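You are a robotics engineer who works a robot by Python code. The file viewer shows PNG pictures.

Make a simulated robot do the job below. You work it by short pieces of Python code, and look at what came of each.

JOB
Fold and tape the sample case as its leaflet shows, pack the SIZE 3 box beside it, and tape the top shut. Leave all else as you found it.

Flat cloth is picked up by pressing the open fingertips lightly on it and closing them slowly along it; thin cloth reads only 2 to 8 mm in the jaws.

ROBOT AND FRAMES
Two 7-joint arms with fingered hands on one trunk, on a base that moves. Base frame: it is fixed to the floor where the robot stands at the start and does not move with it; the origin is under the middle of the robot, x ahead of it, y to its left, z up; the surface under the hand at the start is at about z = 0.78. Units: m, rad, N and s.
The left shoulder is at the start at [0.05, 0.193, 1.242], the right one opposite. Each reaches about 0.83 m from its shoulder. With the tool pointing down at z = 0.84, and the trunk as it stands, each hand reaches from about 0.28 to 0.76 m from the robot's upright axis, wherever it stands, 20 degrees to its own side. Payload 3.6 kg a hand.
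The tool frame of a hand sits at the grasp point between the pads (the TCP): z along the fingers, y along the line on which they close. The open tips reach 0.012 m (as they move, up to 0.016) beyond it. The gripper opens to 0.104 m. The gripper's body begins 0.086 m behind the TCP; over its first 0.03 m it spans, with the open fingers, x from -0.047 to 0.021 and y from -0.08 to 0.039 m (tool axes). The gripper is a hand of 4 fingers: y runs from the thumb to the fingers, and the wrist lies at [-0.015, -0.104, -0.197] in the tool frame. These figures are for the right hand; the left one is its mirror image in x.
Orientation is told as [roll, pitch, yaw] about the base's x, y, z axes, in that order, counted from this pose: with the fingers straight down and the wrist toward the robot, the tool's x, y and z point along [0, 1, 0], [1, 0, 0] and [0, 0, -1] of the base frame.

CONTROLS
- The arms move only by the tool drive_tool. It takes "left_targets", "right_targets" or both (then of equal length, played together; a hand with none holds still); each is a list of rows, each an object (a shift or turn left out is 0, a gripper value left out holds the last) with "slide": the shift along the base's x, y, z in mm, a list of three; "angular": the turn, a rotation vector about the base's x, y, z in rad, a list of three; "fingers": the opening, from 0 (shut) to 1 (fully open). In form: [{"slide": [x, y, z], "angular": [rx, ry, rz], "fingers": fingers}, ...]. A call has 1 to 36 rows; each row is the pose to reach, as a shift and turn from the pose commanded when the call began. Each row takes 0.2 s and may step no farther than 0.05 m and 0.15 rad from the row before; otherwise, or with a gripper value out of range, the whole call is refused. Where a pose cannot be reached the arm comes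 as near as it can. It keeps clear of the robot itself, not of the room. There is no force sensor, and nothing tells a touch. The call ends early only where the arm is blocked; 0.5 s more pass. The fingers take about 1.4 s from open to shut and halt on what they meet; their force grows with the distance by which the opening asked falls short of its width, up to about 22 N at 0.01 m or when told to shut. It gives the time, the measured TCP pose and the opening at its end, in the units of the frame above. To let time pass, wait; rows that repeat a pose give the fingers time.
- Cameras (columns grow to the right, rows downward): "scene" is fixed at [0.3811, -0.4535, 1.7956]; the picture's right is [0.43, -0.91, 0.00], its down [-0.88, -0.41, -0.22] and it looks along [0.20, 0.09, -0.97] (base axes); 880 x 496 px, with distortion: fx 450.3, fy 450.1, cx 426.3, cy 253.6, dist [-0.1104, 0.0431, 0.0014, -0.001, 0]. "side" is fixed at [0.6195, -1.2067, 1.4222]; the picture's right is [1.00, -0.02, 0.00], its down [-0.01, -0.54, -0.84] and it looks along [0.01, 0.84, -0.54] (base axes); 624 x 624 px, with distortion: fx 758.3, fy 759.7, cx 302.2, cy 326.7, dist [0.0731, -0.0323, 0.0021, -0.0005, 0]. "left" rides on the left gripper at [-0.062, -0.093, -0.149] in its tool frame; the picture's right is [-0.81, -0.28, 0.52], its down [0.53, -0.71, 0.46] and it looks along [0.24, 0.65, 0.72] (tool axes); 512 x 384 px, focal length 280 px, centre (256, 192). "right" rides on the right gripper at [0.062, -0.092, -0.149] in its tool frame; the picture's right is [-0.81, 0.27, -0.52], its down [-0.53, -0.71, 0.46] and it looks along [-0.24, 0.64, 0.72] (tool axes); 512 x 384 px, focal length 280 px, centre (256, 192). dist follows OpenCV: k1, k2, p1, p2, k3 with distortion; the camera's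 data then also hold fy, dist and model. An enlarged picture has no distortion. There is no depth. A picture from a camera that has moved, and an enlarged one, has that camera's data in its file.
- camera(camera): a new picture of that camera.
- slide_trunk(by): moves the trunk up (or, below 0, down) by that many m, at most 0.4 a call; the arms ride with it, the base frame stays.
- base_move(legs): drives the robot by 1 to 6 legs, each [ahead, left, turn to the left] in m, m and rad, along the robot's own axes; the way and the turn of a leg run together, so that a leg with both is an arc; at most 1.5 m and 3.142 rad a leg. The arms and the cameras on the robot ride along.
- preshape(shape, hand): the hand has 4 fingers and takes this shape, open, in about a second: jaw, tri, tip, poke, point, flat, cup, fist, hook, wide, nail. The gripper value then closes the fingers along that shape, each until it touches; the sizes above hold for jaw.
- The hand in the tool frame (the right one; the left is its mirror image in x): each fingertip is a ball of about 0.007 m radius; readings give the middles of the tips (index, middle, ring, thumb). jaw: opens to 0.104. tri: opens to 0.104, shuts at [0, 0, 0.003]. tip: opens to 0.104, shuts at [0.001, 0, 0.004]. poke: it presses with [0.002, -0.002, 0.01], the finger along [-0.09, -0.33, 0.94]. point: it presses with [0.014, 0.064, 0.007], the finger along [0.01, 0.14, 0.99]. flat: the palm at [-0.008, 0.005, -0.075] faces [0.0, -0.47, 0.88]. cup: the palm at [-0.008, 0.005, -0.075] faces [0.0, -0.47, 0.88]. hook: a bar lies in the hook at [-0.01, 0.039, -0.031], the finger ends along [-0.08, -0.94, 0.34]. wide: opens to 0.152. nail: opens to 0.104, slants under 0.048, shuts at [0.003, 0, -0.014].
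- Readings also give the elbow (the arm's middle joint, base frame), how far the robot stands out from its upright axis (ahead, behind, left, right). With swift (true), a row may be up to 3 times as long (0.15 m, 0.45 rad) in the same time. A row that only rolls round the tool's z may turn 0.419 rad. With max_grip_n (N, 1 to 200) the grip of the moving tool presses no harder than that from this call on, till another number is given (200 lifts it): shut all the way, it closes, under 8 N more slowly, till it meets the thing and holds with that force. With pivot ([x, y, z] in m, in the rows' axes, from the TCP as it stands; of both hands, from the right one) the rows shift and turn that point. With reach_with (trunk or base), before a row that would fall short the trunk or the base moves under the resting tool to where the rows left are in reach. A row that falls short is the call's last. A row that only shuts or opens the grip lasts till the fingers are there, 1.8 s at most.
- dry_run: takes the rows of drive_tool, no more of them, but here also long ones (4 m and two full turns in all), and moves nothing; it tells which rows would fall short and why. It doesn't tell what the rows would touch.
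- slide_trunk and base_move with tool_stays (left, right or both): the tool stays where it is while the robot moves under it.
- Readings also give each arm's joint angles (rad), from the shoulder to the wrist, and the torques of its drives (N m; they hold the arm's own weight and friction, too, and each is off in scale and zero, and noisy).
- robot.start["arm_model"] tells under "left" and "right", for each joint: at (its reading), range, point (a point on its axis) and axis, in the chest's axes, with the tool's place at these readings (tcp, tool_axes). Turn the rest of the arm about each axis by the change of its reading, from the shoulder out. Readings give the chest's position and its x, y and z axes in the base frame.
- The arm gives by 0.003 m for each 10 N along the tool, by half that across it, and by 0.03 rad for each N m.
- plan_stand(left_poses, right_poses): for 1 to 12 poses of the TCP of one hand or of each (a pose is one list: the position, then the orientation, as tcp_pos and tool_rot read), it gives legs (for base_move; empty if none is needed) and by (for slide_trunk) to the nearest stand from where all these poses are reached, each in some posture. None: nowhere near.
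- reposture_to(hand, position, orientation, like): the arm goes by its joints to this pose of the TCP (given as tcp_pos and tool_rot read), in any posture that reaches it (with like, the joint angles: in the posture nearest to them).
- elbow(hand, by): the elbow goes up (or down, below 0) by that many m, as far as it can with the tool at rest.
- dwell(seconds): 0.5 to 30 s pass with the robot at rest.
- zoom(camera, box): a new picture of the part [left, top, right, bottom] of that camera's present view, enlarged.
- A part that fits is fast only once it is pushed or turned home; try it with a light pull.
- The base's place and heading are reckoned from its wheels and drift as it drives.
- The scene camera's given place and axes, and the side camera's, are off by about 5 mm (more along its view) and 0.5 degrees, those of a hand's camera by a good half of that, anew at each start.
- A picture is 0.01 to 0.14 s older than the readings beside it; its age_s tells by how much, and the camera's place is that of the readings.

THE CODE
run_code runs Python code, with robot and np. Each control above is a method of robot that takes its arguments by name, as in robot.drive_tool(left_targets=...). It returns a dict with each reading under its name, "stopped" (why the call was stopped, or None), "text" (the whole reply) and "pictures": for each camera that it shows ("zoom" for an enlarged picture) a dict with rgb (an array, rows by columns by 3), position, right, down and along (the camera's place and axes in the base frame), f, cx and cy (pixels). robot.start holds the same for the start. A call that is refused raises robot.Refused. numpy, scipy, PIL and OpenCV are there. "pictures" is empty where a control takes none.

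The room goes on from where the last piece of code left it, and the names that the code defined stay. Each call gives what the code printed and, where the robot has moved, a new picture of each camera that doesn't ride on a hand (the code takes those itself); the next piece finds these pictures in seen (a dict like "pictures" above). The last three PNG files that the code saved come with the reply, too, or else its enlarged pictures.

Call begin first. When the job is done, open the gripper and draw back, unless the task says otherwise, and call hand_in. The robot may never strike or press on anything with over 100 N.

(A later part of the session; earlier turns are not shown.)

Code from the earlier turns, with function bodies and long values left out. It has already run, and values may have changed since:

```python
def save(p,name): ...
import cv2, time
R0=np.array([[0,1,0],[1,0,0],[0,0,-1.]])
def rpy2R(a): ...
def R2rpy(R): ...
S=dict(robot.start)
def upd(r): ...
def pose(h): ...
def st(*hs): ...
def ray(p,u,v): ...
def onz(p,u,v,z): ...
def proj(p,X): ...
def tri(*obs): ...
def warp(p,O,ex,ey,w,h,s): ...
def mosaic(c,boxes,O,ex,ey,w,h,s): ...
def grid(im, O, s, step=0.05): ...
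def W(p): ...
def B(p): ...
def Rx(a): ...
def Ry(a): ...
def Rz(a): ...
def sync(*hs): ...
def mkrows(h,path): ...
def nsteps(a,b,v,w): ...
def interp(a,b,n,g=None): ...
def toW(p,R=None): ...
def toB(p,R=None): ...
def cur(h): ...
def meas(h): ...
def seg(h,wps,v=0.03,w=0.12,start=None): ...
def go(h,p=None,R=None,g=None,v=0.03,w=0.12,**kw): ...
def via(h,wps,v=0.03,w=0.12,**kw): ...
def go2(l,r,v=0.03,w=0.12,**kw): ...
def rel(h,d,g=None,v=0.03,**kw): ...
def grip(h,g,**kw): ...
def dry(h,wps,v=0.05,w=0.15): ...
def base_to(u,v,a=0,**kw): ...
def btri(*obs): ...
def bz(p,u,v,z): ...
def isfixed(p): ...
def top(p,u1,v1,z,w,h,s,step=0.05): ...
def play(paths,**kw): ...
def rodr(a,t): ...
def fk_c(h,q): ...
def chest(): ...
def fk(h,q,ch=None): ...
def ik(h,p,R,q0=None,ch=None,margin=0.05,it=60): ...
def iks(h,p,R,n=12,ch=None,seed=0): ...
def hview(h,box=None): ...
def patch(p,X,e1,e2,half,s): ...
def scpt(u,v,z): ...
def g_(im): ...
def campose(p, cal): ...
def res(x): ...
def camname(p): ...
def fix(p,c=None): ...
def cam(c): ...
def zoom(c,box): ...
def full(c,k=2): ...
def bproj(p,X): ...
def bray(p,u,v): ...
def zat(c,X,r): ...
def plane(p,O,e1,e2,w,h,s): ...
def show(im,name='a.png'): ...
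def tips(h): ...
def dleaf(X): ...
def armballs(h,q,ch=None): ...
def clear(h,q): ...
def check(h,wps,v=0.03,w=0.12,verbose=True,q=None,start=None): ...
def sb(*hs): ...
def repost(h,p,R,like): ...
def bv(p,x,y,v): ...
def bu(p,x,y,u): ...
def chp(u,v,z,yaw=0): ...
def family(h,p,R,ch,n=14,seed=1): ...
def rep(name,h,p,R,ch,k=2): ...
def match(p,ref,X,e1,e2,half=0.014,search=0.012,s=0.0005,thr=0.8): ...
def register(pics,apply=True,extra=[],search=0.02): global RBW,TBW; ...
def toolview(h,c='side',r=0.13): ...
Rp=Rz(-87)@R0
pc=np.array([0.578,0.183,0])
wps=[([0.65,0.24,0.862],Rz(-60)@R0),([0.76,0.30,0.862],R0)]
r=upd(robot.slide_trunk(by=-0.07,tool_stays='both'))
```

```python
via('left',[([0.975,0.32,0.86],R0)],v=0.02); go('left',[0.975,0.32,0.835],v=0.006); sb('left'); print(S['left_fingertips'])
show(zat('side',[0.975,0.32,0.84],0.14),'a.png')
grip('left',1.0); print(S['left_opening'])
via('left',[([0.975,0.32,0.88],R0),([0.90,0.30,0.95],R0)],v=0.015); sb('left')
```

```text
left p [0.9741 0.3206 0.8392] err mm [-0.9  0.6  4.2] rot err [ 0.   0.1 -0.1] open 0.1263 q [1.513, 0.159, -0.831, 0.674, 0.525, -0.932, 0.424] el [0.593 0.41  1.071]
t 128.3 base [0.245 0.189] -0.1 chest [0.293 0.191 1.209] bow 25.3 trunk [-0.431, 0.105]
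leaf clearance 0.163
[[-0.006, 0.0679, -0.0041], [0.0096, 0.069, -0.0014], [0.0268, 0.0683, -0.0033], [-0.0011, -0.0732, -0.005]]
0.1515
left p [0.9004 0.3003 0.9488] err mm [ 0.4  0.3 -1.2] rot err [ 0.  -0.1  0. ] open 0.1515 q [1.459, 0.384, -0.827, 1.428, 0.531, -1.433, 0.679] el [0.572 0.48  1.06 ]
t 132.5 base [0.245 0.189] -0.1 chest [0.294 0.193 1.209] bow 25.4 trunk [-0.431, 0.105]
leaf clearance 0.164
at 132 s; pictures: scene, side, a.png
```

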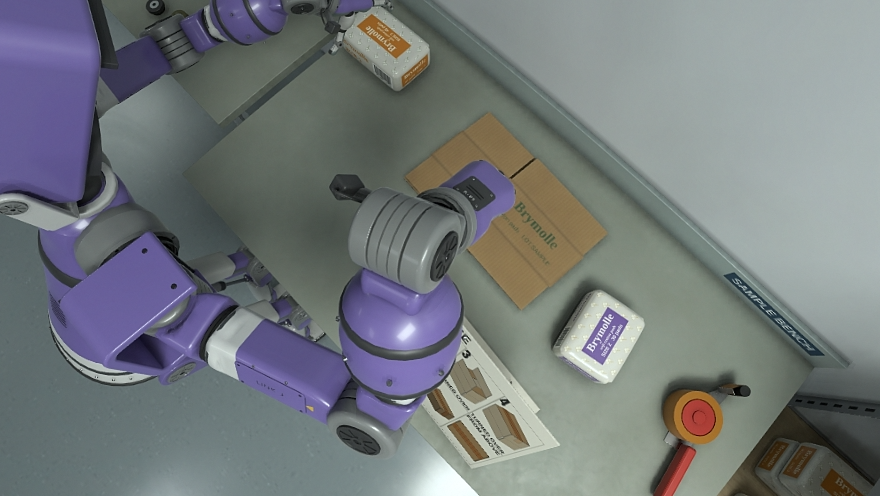

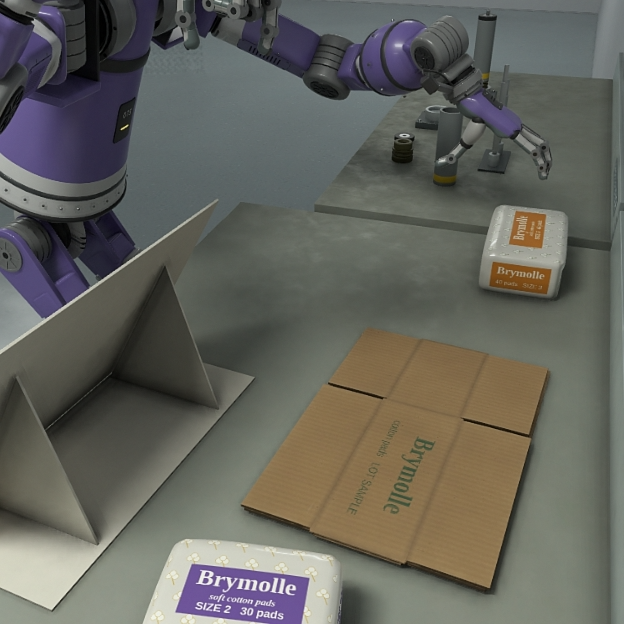

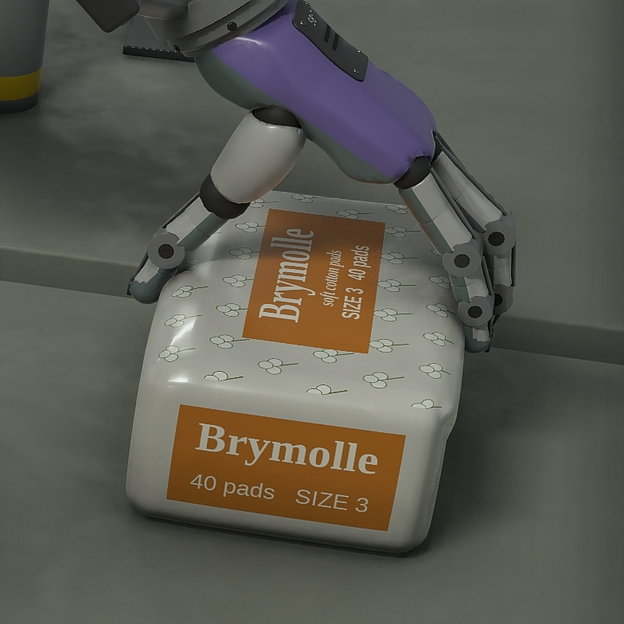

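```python
go2(([0.76,0.22,0.92],R0),([0.50,-0.28,1.2],Rz(10)@R0))
upd(robot.preshape(shape='tip',hand='left')); grip('left',0.75)
register([full('right')]); sb()
go('left',[0.76,0.2,0.806],v=0.02)
for z in np.arange(0.798,0.783,-0.002):
    go('left',[0.76,0.2,z]); print(round(z,3),(meas('left')[0]-cur('left')[0]).round(4),tips('left')[[0,3],2],S['left_fingertips'][0],S['left_fingertips'][3],S['left_joint torques'])
rel('left',[0,0,0.03])
```

```text
register n 64 du,dv mm [1.  0.7] dyaw 0.2 median res mm 0.19
left p [0.7602 0.2212 0.9193] err mm [ 0.1  0.  -0.7] rot err [-0.1 -0.1 -0.1] open 0.0754 q [1.241, 0.37, -0.949, 1.953, 0.344, -1.73, 1.014] el [0.536 0.477 1.005]
right p [ 0.5008 -0.2806  1.1988] err mm [-1.  -0.9 -1.2] rot err [ 0.1  0.2 -0.1] open 0.0604 q [1.918, 2.138, -0.843, 1.972, 2.046, -1.506, -0.183] el [ 0.168 -0.276  1.234]
t 136.8 base [0.246 0.188] 0.1 chest [0.293 0.19  1.209] bow 25.2 trunk [-0.431, 0.105]
leaf clearance 0.145
0.798 [-0.0004  0.0001 -0.0014] [0.7924 0.7933] [0.0006, 0.0457, 0.0042] [0.0006, -0.047, 0.0033] [15.9, -0.65, 5.67, 5.2, -0.79, 0.38, 0.03]
0.796 [ 0.0002  0.0006 -0.0011] [0.7907 0.7916] [0.0006, 0.0457, 0.0042] [0.0006, -0.047, 0.0033] [15.91, -1.41, 5.42, 5.38, -0.8, 0.39, 0.04]
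0.794 [-0.0004  0.0008 -0.0005] [0.7893 0.7902] [0.0006, 0.0457, 0.0042] [0.0006, -0.047, 0.0033] [16.41, -1.01, 5.38, 5.06, -0.67, 0.41, 0.06]
0.792 [-0.0003  0.0019 -0.0004] [0.7874 0.7883] [0.0006, 0.0457, 0.0042] [0.0006, -0.047, 0.0033] [15.87, -1.44, 5.52, 5.29, -0.82, 0.4, 0.05]
0.79 [0.0011 0.0002 0.0016] [0.7875 0.7882] [0.0006, 0.0457, 0.0042] [0.0006, -0.047, 0.0033] [14.36, -1.14, 4.67, 4.03, -0.57, 0.24, 0.04]
0.788 [0.0007 0.0007 0.0041] [0.7879 0.7888] [0.0006, 0.0457, 0.0042] [0.0006, -0.047, 0.0033] [11.68, -0.74, 3.22, 2.35, 0.08, -0.31, -0.07]
0.786 [0.0003 0.0007 0.0061] [0.7878 0.7889] [0.0006, 0.0457, 0.0042] [0.0006, -0.047, 0.0033] [9.13, -0.4, 1.98, 1.17, 0.37, -0.44, -0.13]
0.784 [0.0007 0.0004 0.0077] [0.7879 0.7893] [0.0006, 0.0457, 0.0042] [0.0013, -0.0478, 0.002] [8.03, 0.3, 1.4, 0.8, 0.33, -0.31, 0.0]
at 143 s; pictures: scene, side, 232_zoom.png, 233_zoom.png, 234_zoom.png
```

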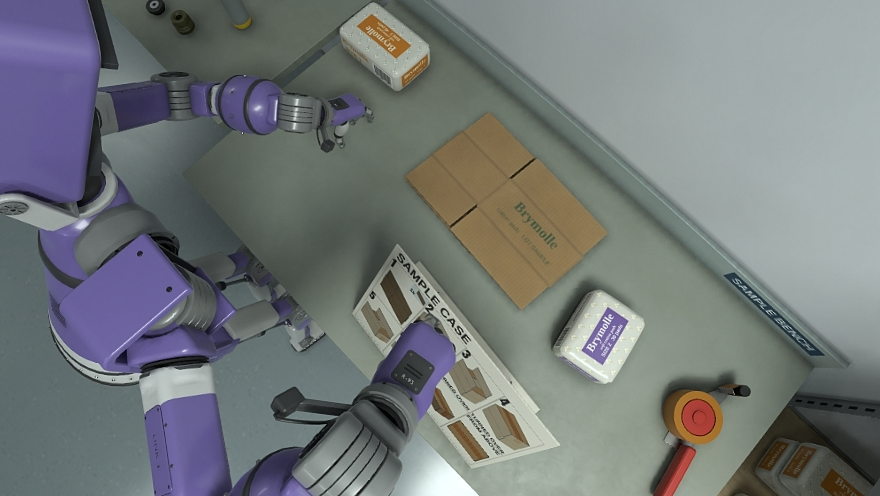

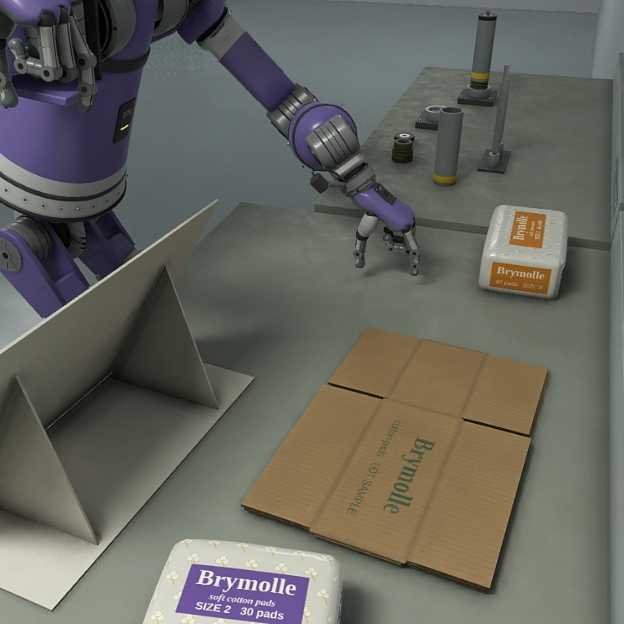

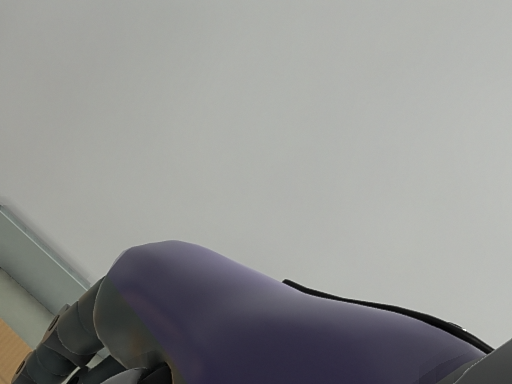

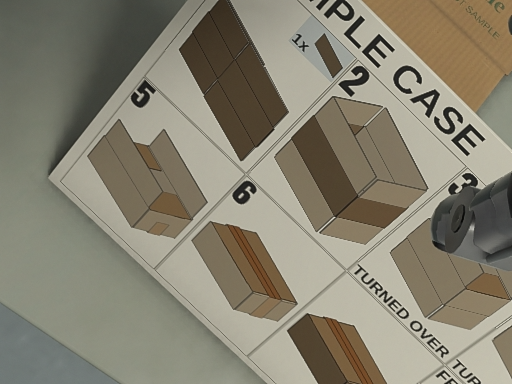

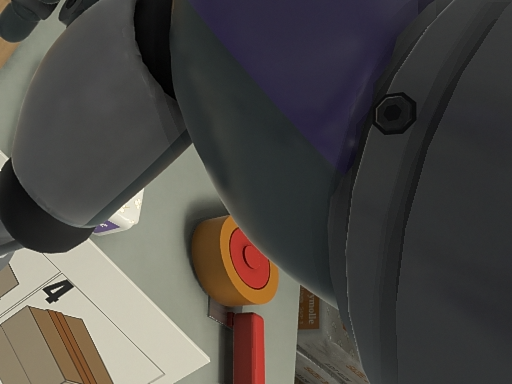

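```python
ZT=0.7805
for yaw,c,dist in ((-20,(0.66,0.22),0.50),(-30,(0.66,0.22),0.50),(-40,(0.64,0.22),0.50)):
    Rw=Rz(yaw); c=np.array([c[0],c[1],0]); b=c-Rw@[dist,0,0]; ch=chp(b[0],b[1],1.25,yaw); print('yaw',yaw,'base',b.round(3))
    rep('openR','right',c+Rw@[0,-0.215,0.79],Rw@Rx(25)@R0,ch); rep('openL','left',c+Rw@[0,0.215,0.79],Rw@Rx(-25)@R0,ch)
    rep('flapR','right',c+Rw@[0,-0.15,1.05],Rw@Rx(45)@R0,ch)
    for phi,vv in ((105,-0.19),(45,0.3),(60,0.25)):
        # handshake grasp: z forward, x along handle (up), phi measured from +v
        x=np.array([0,np.cos(np.radians(phi)),np.sin(np.radians(phi))]); z=np.array([1.,0,0]); R=np.stack([x,np.cross(z,x),z],1)
        rep('gun%d'%phi,'right',c+Rw@[0,vv,1.12],Rw@R,ch,1)
```

```text
yaw -20 base [0.19  0.391 0.   ]
openR (0.91, 0.045, array([ 1.07,  1.02, -1.33,  1.6 ,  0.81, -0.36,  1.02]), array([ 0.21, -0.09,  1.11]))
    bestclear (0.91, 0.045, array([ 1.07,  1.02, -1.33,  1.6 ,  0.81, -0.36,  1.02]), array([ 0.21, -0.09,  1.11]))
openL (0.91, 0.563, array([ 1.07,  1.02, -1.33,  1.6 ,  0.81, -0.36,  1.02]), array([0.51, 0.75, 1.11]))
flapR (0.48, 0.112, array([ 1.27,  1.21, -1.01,  2.03,  1.35, -0.64,  1.03]), array([ 0.18, -0.11,  1.17]))
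    bestclear (0.48, 0.112, array([ 1.27,  1.21, -1.01,  2.03,  1.35, -0.64,  1.03]), array([ 0.18, -0.11,  1.17]))
gun105 (0.2, 0.117, array([ 0.65,  0.3 , -0.64,  2.32, -0.92, -1.7 ,  2.63]), array([0.25, 0.08, 0.96]))
gun45 NONE
gun60 NONE
yaw -30 base [0.227 0.47  0.   ]
openR (0.91, 0.073, array([ 1.07,  1.02, -1.33,  1.6 ,  0.81, -0.36,  1.02]), array([ 0.16, -0.  ,  1.11]))
    bestclear (0.91, 0.073, array([ 1.07,  1.02, -1.33,  1.6 ,  0.81, -0.36,  1.02]), array([ 0.16, -0.  ,  1.11]))
openL (0.91, 0.569, array([ 1.07,  1.02, -1.33,  1.6 ,  0.81, -0.36,  1.02]), array([0.6 , 0.76, 1.11]))
flapR (0.48, 0.131, array([ 1.27,  1.21, -1.01,  2.03,  1.35, -0.64,  1.03]), array([ 0.13, -0.03,  1.17]))
    bestclear (0.48, 0.131, array([ 1.27,  1.21, -1.01,  2.03,  1.35, -0.64,  1.03]), array([ 0.13, -0.03,  1.17]))
gun105 (0.2, 0.148, array([ 0.65,  0.3 , -0.64,  2.32, -0.92, -1.7 ,  2.63]), array([0.23, 0.16, 0.96]))
gun45 NONE
gun60 NONE
yaw -40 base [0.257 0.541 0.   ]
openR (0.91, 0.091, array([ 1.07,  1.02, -1.33,  1.6 ,  0.81, -0.36,  1.02]), array([0.11, 0.09, 1.11]))
    bestclear (0.91, 0.091, array([ 1.07,  1.02, -1.33,  1.6 ,  0.81, -0.36,  1.02]), array([0.11, 0.09, 1.11]))
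openL (0.91, 0.549, array([ 1.07,  1.02, -1.33,  1.6 ,  0.81, -0.36,  1.02]), array([0.68, 0.76, 1.11]))
flapR (0.48, 0.156, array([ 1.27,  1.21, -1.01,  2.03,  1.35, -0.64,  1.03]), array([0.08, 0.07, 1.17]))
    bestclear (0.48, 0.156, array([ 1.27,  1.21, -1.01,  2.03,  1.35, -0.64,  1.03]), array([0.08, 0.07, 1.17]))
gun105 (0.2, 0.194, array([ 0.65,  0.3 , -0.64,  2.32, -0.92, -1.7 ,  2.63]), array([0.21, 0.23, 0.96]))
gun45 NONE
gun60 NONE
at 143 s; pictures: none, as the robot has not moved
```

```python
CP=[(0.8825,-0.18,-5.2),(0.875,-0.12,6),(0.81,-0.03,20),(0.70,0.11,22),(0.645,0.18,5),(0.645,0.19,-30)]
obst=np.array([[0.647,-0.133],[0.63,-0.3],[0.61,-0.5],[0.55,-0.12],[0.45,-0.11],[0.91,0.215],[0.91,0.3],[0.91,0.42],[1.04,0.215],[0.88,-0.45],[0.75,-0.46]])
for a,b in zip(CP[:-1],CP[1:]):
    m=[]
    for t in np.linspace(0,1,20):
        c=np.array(a)*(1-t)+np.array(b)*t; l=(obst-c[:2])@Rz(c[2])[:2,:2]; d=np.linalg.norm(np.maximum(np.abs(l)-[0.139,0.21],0),axis=1); m.append((round(d.min(),3),d.argmin()))
    print(min(m))
def dragwp(c,z,off=(-0.069,0.1925,0)): return (np.array([c[0],c[1],z])+Rz(c[2])@off,Rz(c[2])@R0)
def dense(a,b,n): return [np.array(a)+(np.array(b)-np.array(a))*i/n for i in range(1,n+1)]
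check('left',[dragwp(CP[0],0.83)]+[dragwp(c,0.797) for c in CP])
via('left',[dragwp(CP[0],0.83)]); go('left',*dragwp(CP[0],0.803),v=0.01); t0=np.array(S['left_joint torques'])
go('left',*dragwp(CP[0],0.7965),v=0.003); sb('left'); print(np.array(S['left_joint torques'])-t0)
via('left',[dragwp(c,0.7965) for c in dense(CP[0],CP[1],6)],v=0.015); sb('left'); print(np.array(S['left_joint torques'])-t0)
def caseov(c,im,O,s):
    P=np.array([[-0.139,-0.21],[0.139,-0.21],[0.139,0.21],[-0.139,0.21]])@Rz(c[2])[:2,:2].T+c[:2]
    cv2.polylines(im,[np.round(np.stack([(O[1]-P[:,1])/s,(O[0]-P[:,0])/s],1)).astype(np.int32)],True,(255,0,0),1); return im
show(caseov(CP[1],top(cam('scene'),1.12,0.5,0.79,1000,750,0.001,0.1),(1.12,0.5),0.001))
```

```text
(np.float64(0.059), np.int64(9))
(np.float64(0.027), np.int64(5))
(np.float64(0.001), np.int64(0))
(np.float64(0.001), np.int64(0))
(np.float64(0.04), np.int64(6))
left worst (0.03, 'j4 row 26') fails [] leaf 0.142 q_end [ 1.14  1.15 -1.26  2.06  0.66 -0.72  0.61] elbow [0.41 0.66 1.09]
left p [0.8319 0.017  0.7995] err mm [ 0.7 -1.   3. ] rot err [-0.1 -0.2 -0.2] open 0.0774 q [1.499, -0.267, -1.445, 0.775, 0.436, -1.072, 1.169] el [0.568 0.273 1.057]
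t 146.7 base [0.246 0.188] 0.1 chest [0.293 0.192 1.209] bow 25.3 trunk [-0.431, 0.105]
leaf clearance 0.146
[-3.79  0.31 -1.4  -1.14  0.36 -0.14  0.04]
left p [0.7868 0.0652 0.796 ] err mm [ 0.5  1.  -0.5] rot err [ 0.2  0.  -0.2] open 0.077 q [1.447, -0.07, -1.485, 1.197, 0.354, -1.377, 1.464] el [0.573 0.331 1.036]
t 148.3 base [0.246 0.188] 0.1 chest [0.292 0.192 1.209] bow 25.3 trunk [-0.431, 0.105]
leaf clearance 0.146
[-1.13  0.22  1.29  0.1  -0.07 -0.26 -0.02]
at 148 s; pictures: scene, side, a.png
```

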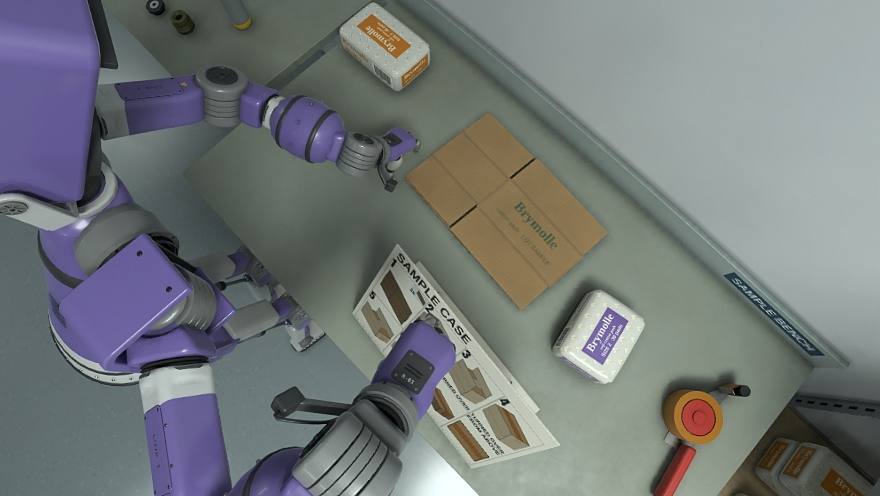

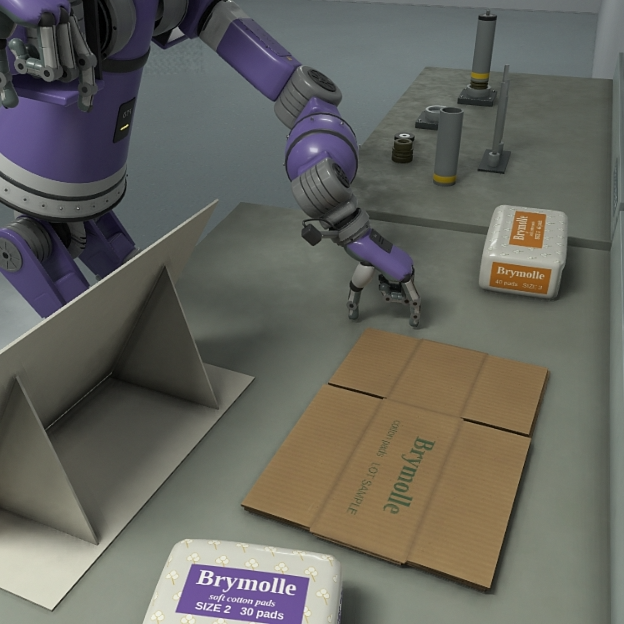

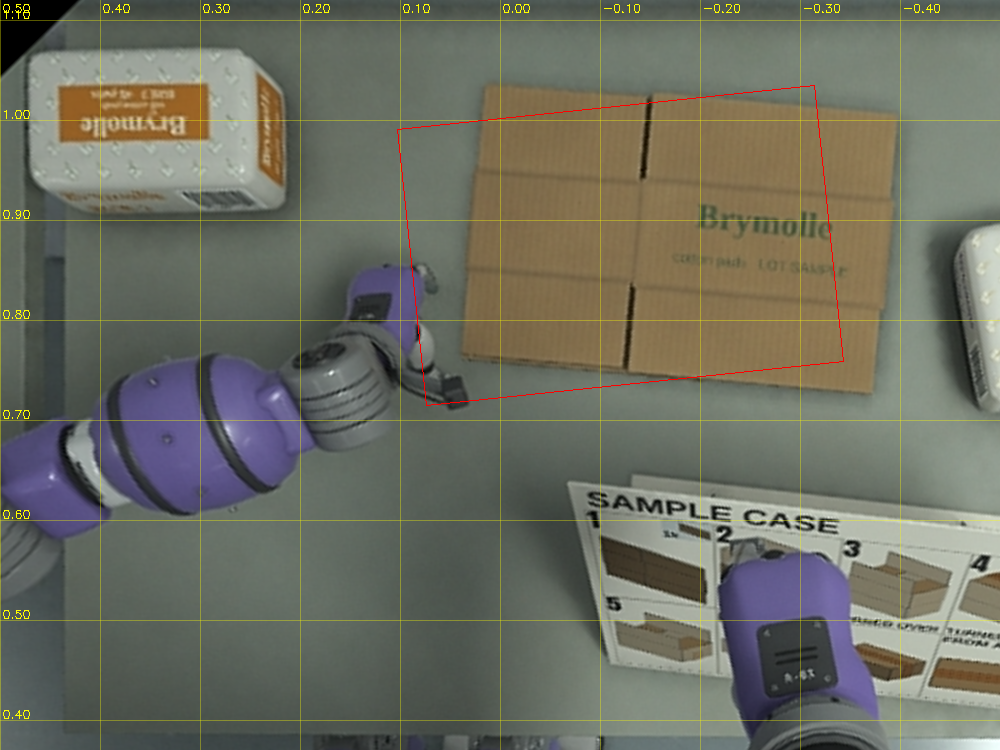

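```python
rel('left',[0,0,0.10]); go('left',[0.72,0.15,0.95],R0)
r=base_to(0.235,0.06); register([full('right')]); sb()
def pclear(CP):
    out=[]
    for a,b in zip(CP[:-1],CP[1:]):
        m=[]
        for t in np.linspace(0,1,20):
            c=np.array(a)*(1-t)+np.array(b)*t; l=(obst-c[:2])@Rz(c[2])[:2,:2]; d=np.linalg.norm(np.maximum(np.abs(l)-[0.139,0.21],0),axis=1); m.append((round(float(d.min()),3),int(d.argmin())))
        out.append(min(m))
    return out
CP=[(0.8825,-0.18,-5.2),(0.875,-0.11,3),(0.835,-0.02,18),(0.745,0.10,25),(0.67,0.17,20),(0.645,0.19,0),(0.645,0.19,-30)]
print(pclear(CP))
SLOT=Rz(5.2)@(np.array([0.790,-0.131,0])-[0.8825,-0.18,0]); print(SLOT)
def slotwp(c,z): return (np.array([c[0],c[1],z])+Rz(c[2])@SLOT,Rz(c[2])@Rx(-22)@R0)
grip('left',0.39); print(S['left_fingertips'])
check('left',[slotwp(CP[0],0.84)]+[slotwp(c,0.797) for c in CP[:5]])
show(top(cam('scene'),1.12,0.5,0.79,1000,750,0.001,0.1))
```

```text
base stop: None
register n 81 du,dv mm [-1.2  1.2] dyaw -0.06 median res mm 0.28
left p [0.7082 0.0238 0.9509] err mm [0. 0. 0.] rot err [0. 0. 0.] open 0.077 q [1.667, 0.305, -1.389, 1.979, 0.637, -1.749, 1.485] el [0.589 0.324 1.102]
right p [ 0.4892 -0.407   1.2011] err mm [0. 0. 0.] rot err [0. 0. 0.] open 0.0604 q [1.918, 2.136, -0.836, 1.969, 2.047, -1.511, -0.182] el [ 0.151 -0.403  1.23 ]
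t 152.9 base [0.238 0.064] -0.0 chest [0.282 0.066 1.209] bow 25.4 trunk [-0.431, 0.105]
leaf clearance 0.145
[(0.059, 9), (0.002, 5), (0.005, 5), (0.024, 0), (0.065, 3), (0.04, 6)]
[-0.0966  0.0404  0.    ]
[[-0.0001, 0.0268, 0.0037], [0.0092, -0.004, -0.0468], [0.0258, -0.0066, -0.0571], [-0.0001, -0.0282, 0.0016]]
left worst (0.09, 'j4 row 22') fails [] leaf 0.046 q_end [ 0.95  0.99 -1.52  2.42 -0.19 -1.35  2.08] elbow [0.39 0.5  1.03]
at 154 s; pictures: scene, side, a.png
```

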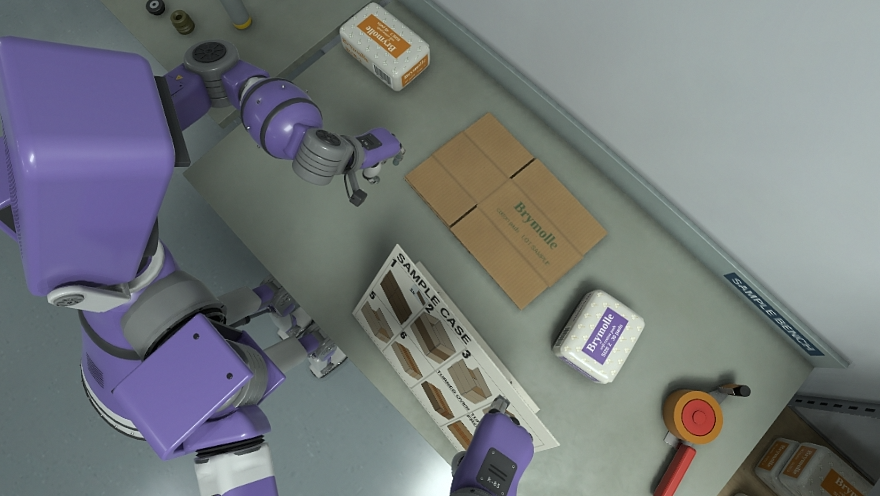

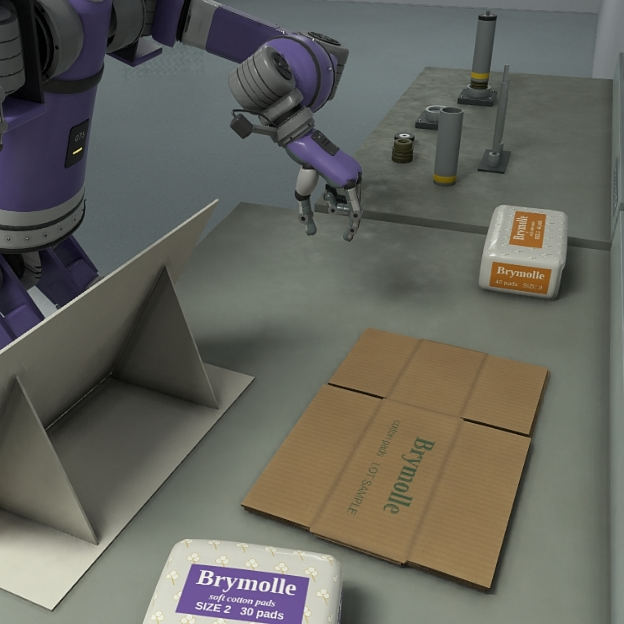

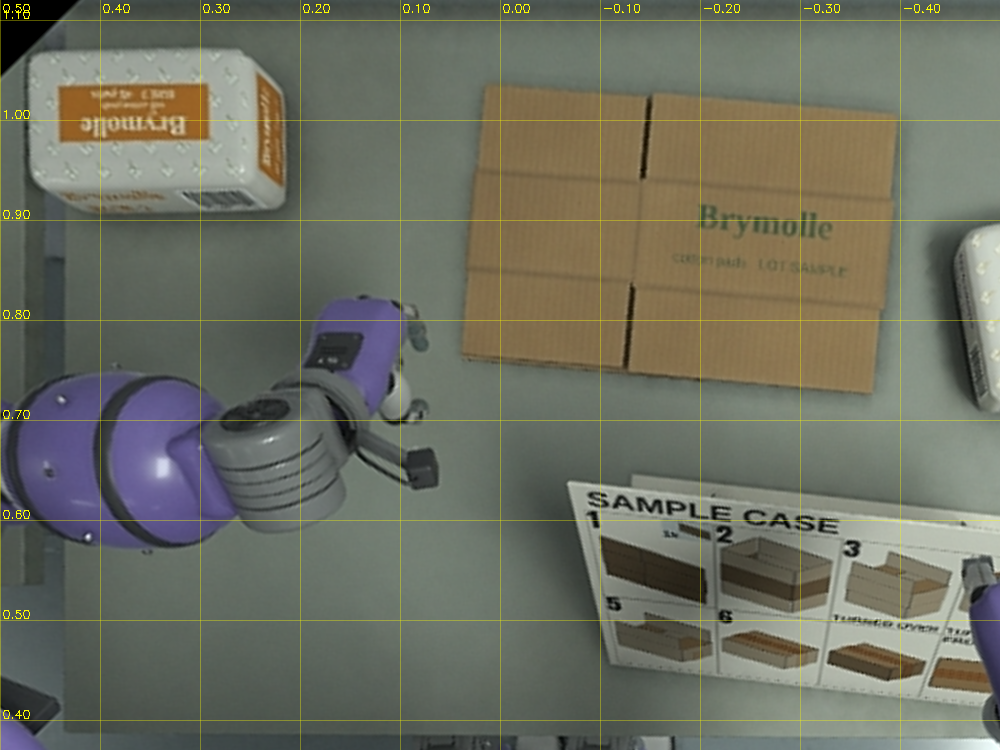

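```python
CP=[(0.8825,-0.18,-5.2),(0.875,-0.12,3),(0.82,-0.035,20),(0.742,0.09,26),(0.67,0.17,20),(0.645,0.19,0),(0.645,0.19,-30)]
print(pclear(CP))
def slotwp(c,z): return (np.array([c[0],c[1],z])+Rz(c[2])@(SLOT+[0,0.0005,0]),Rz(c[2])@Ry(-2)@Rx(-22)@R0)
via('left',[([0.76,-0.02,0.90],slotwp(CP[0],0)[1]),slotwp(CP[0],0.84)]); go('left',*slotwp(CP[0],0.812),v=0.01); t0=np.array(S['left_joint torques']); print(tips('left')[[0,3]],clear('left',S['left_joint angles']))
for z in (0.805,0.800,0.797,0.795):
    go('left',*slotwp(CP[0],z),v=0.003); print(z,tips('left')[[0,3]].ravel(),np.array(S['left_joint torques'])-t0)
show(zat('side',[0.79,-0.13,0.79],0.07),'a.png'); show(cam('left'),'b.png')
```

```text
[(0.059, 9), (0.024, 5), (0.031, 5), (0.02, 0), (0.065, 3), (0.04, 6)]
[[ 0.818  -0.1339  0.8083]
 [ 0.7623 -0.1287  0.8077]] 0.087
0.805 [ 0.8197 -0.1347  0.8025  0.7641 -0.1294  0.802 ] [-3.1  -0.21 -1.03 -0.87  0.22 -0.24 -0.11]
0.8 [ 0.8183 -0.1351  0.8021  0.7626 -0.1298  0.8015] [-6.18  0.86 -3.71 -2.21  0.55 -0.61 -0.13]
0.797 [ 0.8186 -0.1348  0.8016  0.7629 -0.1295  0.8014] [-8.17  1.02 -4.46 -2.76  0.69 -1.09 -0.22]
0.795 [ 0.8143 -0.1358  0.8019  0.7627 -0.1297  0.8012] [-10.32   1.49  -5.75  -3.97   0.67  -1.21  -0.17]
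at 161 s; pictures: scene, side, a.png, b.png
```

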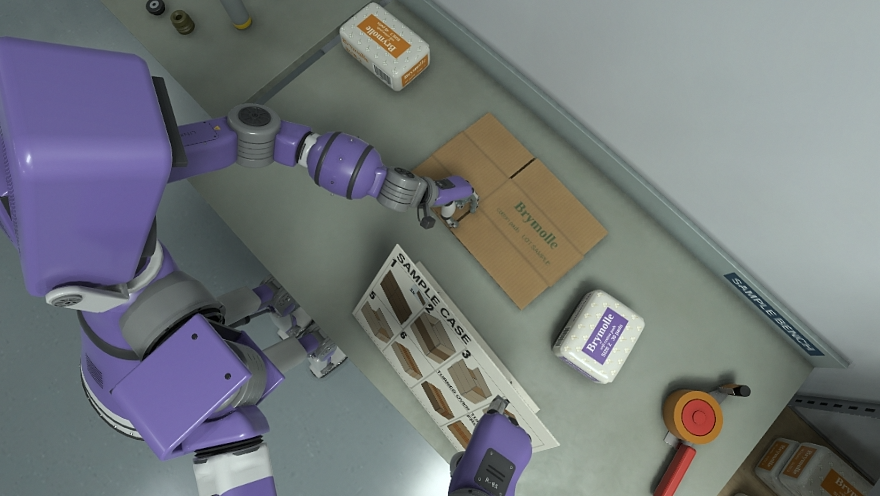

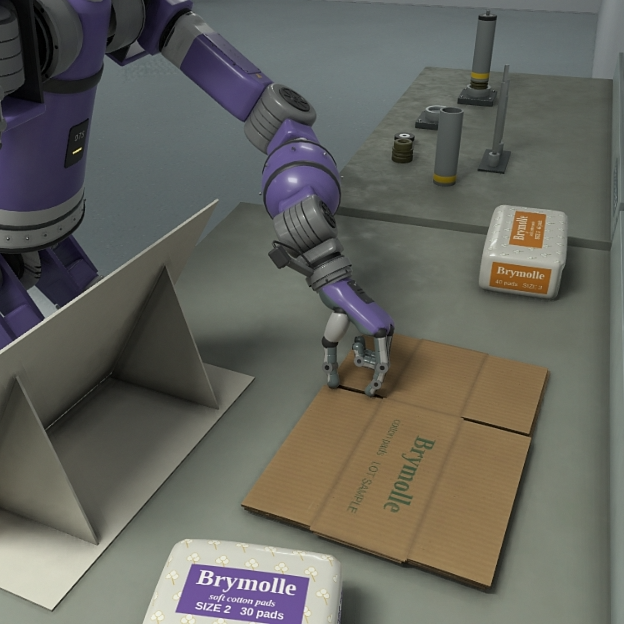

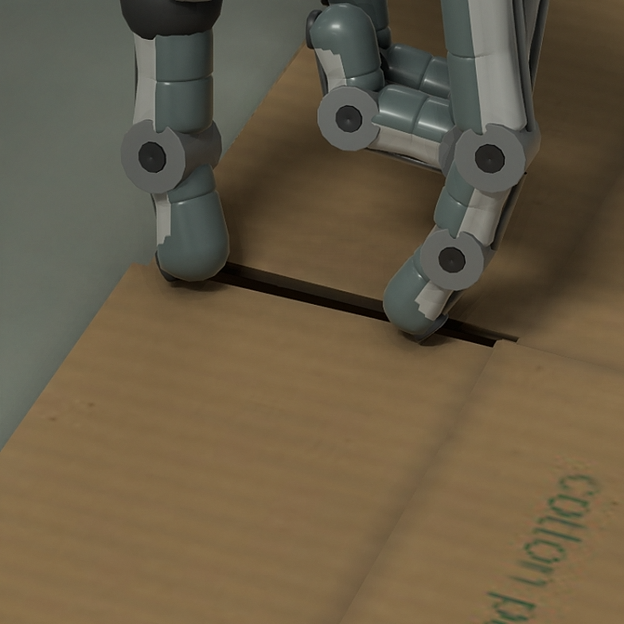

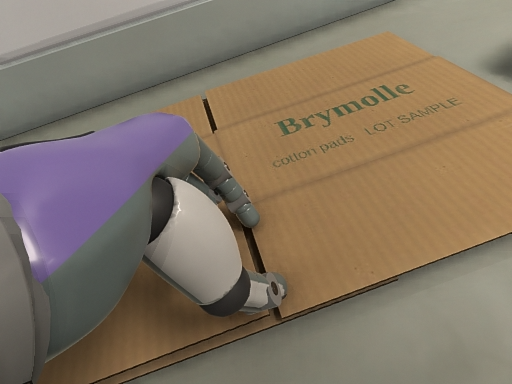

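```python
go('left',*slotwp(CP[0],0.8025),v=0.003); print(tips('left')[[0,3]].ravel(),np.array(S['left_joint torques'])-t0)
for c in dense(CP[0],CP[1],10)[:4]:
    go('left',*slotwp(c,0.8025),v=0.005); print(tips('left')[[0,3]].ravel(),(meas('left')[0]-cur('left')[0]),np.array(S['left_joint torques'])-t0)
show(cam('left'),'b.png'); show(caseov(c,top(cam('scene'),1.12,0.5,0.79,1000,750,0.001,0.1),(1.12,0.5),0.001))
```

```text
[ 0.8194 -0.1356  0.8031  0.7625 -0.13    0.8018] [-4.37 -0.15 -1.92 -1.17  0.27 -0.4  -0.06]
[ 0.8165 -0.1302  0.8016  0.7616 -0.1266  0.8005] [ 0.0004 -0.0018  0.002 ] [-3.04  0.76 -1.51 -0.52  0.44 -0.68 -0.15]
[ 0.8152 -0.1248  0.8015  0.7589 -0.1221  0.8001] [ 0.0005 -0.0016  0.0017] [-3.8   1.42 -1.43 -1.8   0.14 -0.9  -0.14]
[ 0.8134 -0.1204  0.8009  0.7563 -0.1169  0.801 ] [ 0.     -0.0019  0.0011] [-2.74  1.09 -0.78 -0.56  0.16 -0.66 -0.11]
[ 0.8109 -0.1158  0.8014  0.7548 -0.113   0.7992] [-0.0006 -0.0014  0.001 ] [-3.52  1.77 -1.67 -1.43  0.26 -1.06 -0.19]
at 164 s; pictures: scene, side, b.png, a.png
```

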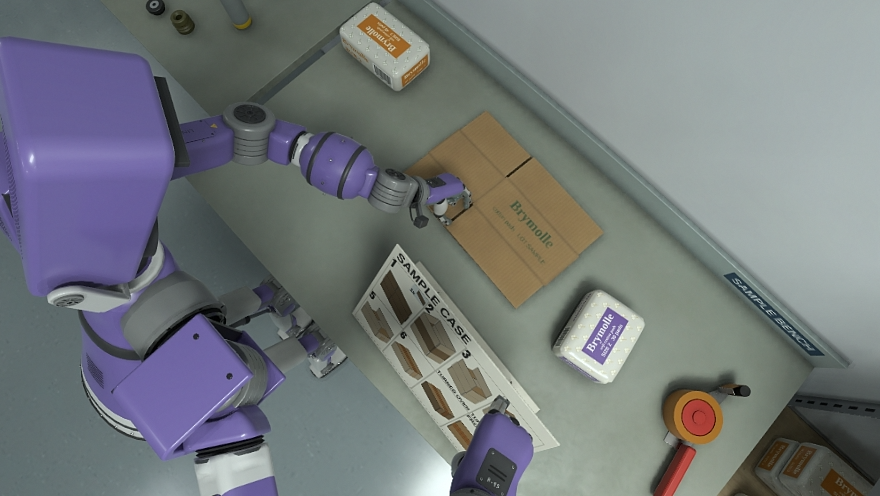

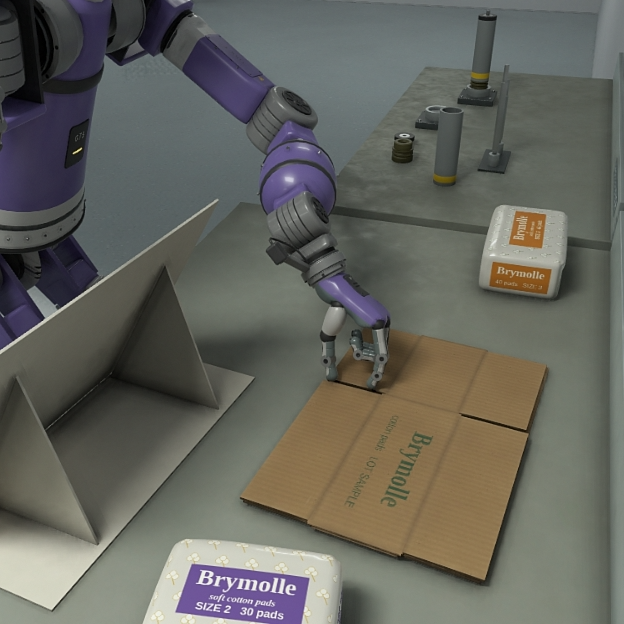

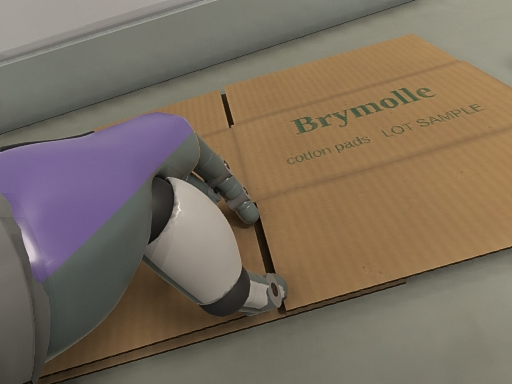

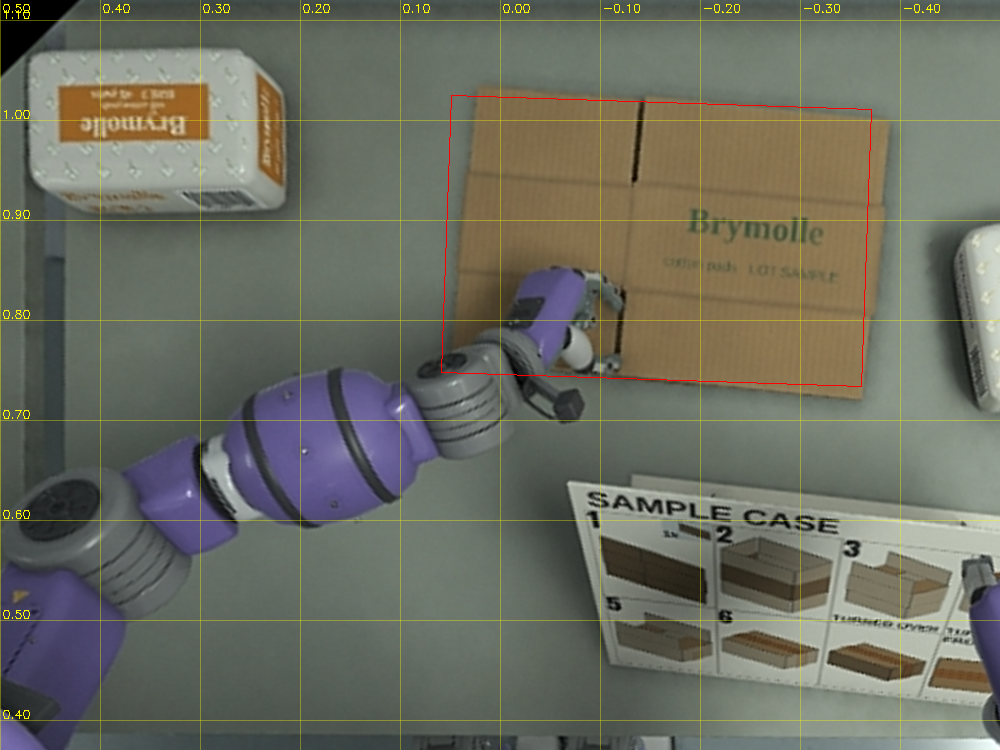

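```python
LOG=[]
_upd=upd
def upd(r):
    _upd(r)
    if 'left_joint angles' in r: LOG.append({k:r[k] for k in ('t','left_joint angles','right_joint angles','left_joint torques','right_joint torques','chest axes') if k in r})
    return r
rel('left',[0,0.01,0.05]); go('left',[0.78,0.08,0.92],Rx(-22)@R0,g=1.0)
r=base_to(0.238,-0.02); r=upd(robot.slide_trunk(by=-0.03,tool_stays='both')); sync(); register([full('right')]); sb()
z=zat('scene',[0.88,-0.17,0.79],0.22); show(top(z,1.06,0.08,0.7945,1250,900,0.0004,0.02)); print(S['left_fingertips'])
check('left',[([0.885,-0.13,0.85],Rz(-6)@Rx(-22)@R0),([0.885,-0.13,0.80],Rz(-6)@Rx(-22)@R0)])
```

```text
base stop: None
register n 68 du,dv mm [ 1.  -0.2] dyaw 0.13 median res mm 0.49
left p [ 0.7802 -0.0042  0.9211] err mm [0. 0. 0.] rot err [0. 0. 0.] open 0.098 q [1.639, 0.66, -1.292, 1.948, 0.738, -1.171, 1.424] el [0.551 0.342 1.071]
right p [ 0.4918 -0.4915  1.1997] err mm [0. 0. 0.] rot err [0. 0. 0.] open 0.0604 q [1.897, 2.114, -0.696, 1.902, 2.084, -1.587, -0.169] el [ 0.17  -0.488  1.217]
t 170.8 base [ 0.238 -0.023] 0.2 chest [ 0.29  -0.019  1.179] bow 28.0 trunk [-0.402, 0.135]
leaf clearance 0.144
[[-0.0004, 0.0584, 0.0018], [0.0091, -0.0048, -0.0469], [0.0258, -0.0069, -0.0547], [-0.0005, -0.0601, 0.0023]]
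left worst (0.47, 'j2 row 7') fails [] leaf 0.121 q_end [ 1.59  0.07 -1.39  0.96  0.8  -0.73  1.06] elbow [0.59 0.17 1.03]
at 178 s; pictures: scene, side, a.png
```

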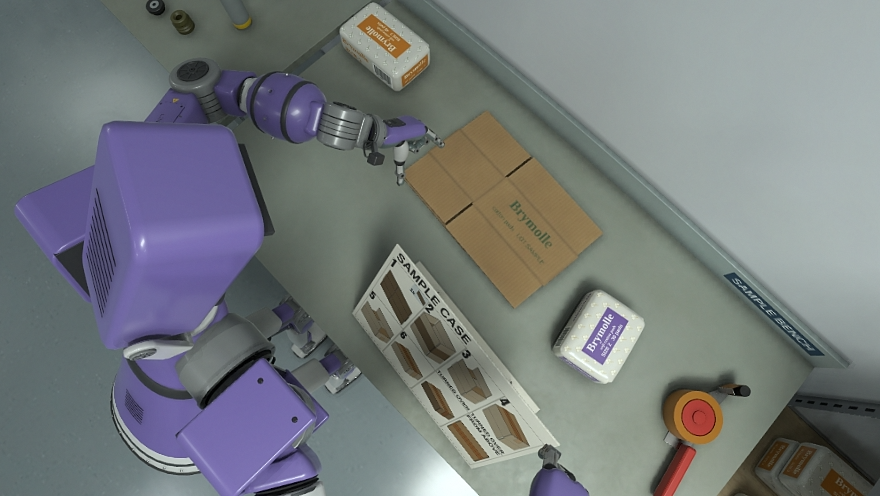

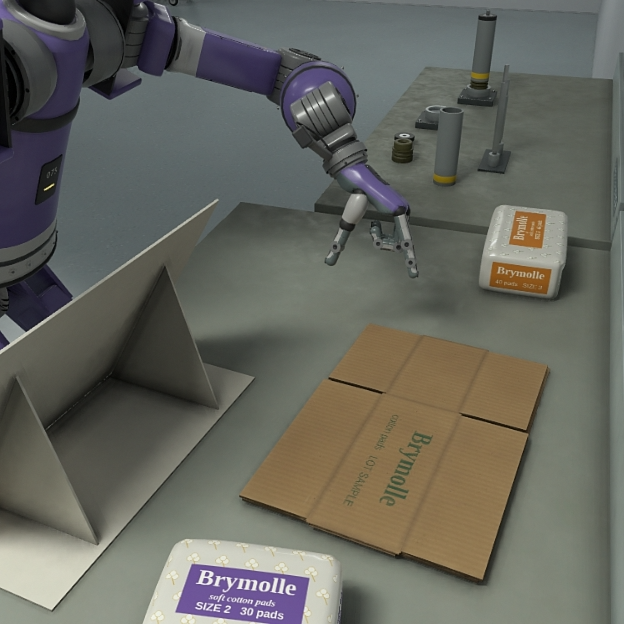

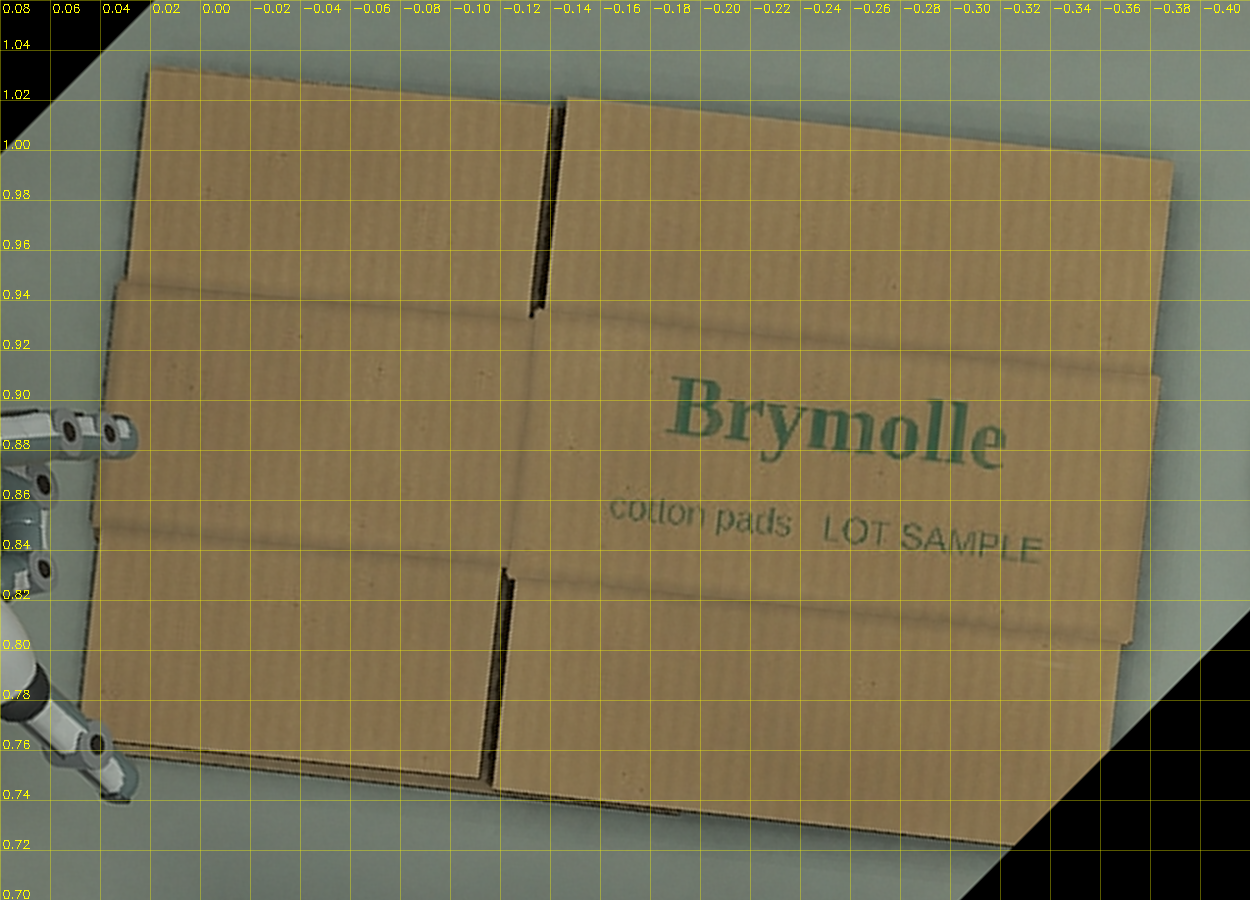

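```python
CP[0]=(0.8785,-0.1705,-6.1); SLOT=Rz(6.1)@(np.array([0.8833,-0.129,0])-[0.8785,-0.1705,0]); print(SLOT)
def slotwp(c,z): return (np.array([c[0],c[1],z])+Rz(c[2])@(SLOT+[0,0.0005,0]),Rz(c[2])@Rx(-15)@R0)
via('left',[slotwp(CP[0],0.85)]); go('left',*slotwp(CP[0],0.812),v=0.01); t0=np.array(S['left_joint torques']); print(tips('left')[[0,3]],clear('left',S['left_joint angles']))
go('left',*slotwp(CP[0],0.801),v=0.003); print(tips('left')[[0,3]].ravel(),np.array(S['left_joint torques'])-t0)
for c in dense(CP[0],CP[1],5)[:4]:
    go('left',*slotwp(c,0.801),v=0.005); print(tips('left')[[0,3]].ravel(),(meas('left')[0]-cur('left')[0]),np.array(S['left_joint torques'])-t0)
show(cam('left'),'b.png'); show(caseov(c,top(cam('scene'),1.12,0.5,0.79,1000,750,0.001,0.1),(1.12,0.5),0.001))
```

```text
[0.0004 0.0418 0.    ]
[[ 0.9412 -0.1355  0.8106]
 [ 0.8234 -0.123   0.8101]] 0.124
[ 0.9408 -0.1351  0.7998  0.8229 -0.1221  0.7997] [-1.33  0.1  -0.49 -0.7   0.19 -0.27 -0.09]
[ 0.9399 -0.1234  0.7982  0.8222 -0.1153  0.7993] [-0.0006 -0.0002 -0.0002] [-2.31  1.13 -0.97 -0.59  0.02 -0.73 -0.1 ]
[ 0.9285 -0.1128  0.7979  0.8231 -0.106   0.8003] [-0.      0.0002  0.0018] [-3.36  1.47 -1.67 -1.83  0.37 -1.09 -0.14]
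[ 0.9257 -0.103   0.7987  0.8226 -0.1005  0.8013] [ 0.0008 -0.002   0.0019] [-4.37  2.24 -1.84 -2.01  0.11 -1.47 -0.06]
[ 0.926  -0.0888  0.7994  0.8202 -0.0916  0.8019] [ 0.0004 -0.0011  0.0022] [-3.91  2.29 -1.34 -1.43  0.01 -1.19 -0.09]
at 192 s; pictures: scene, side, b.png, a.png
```

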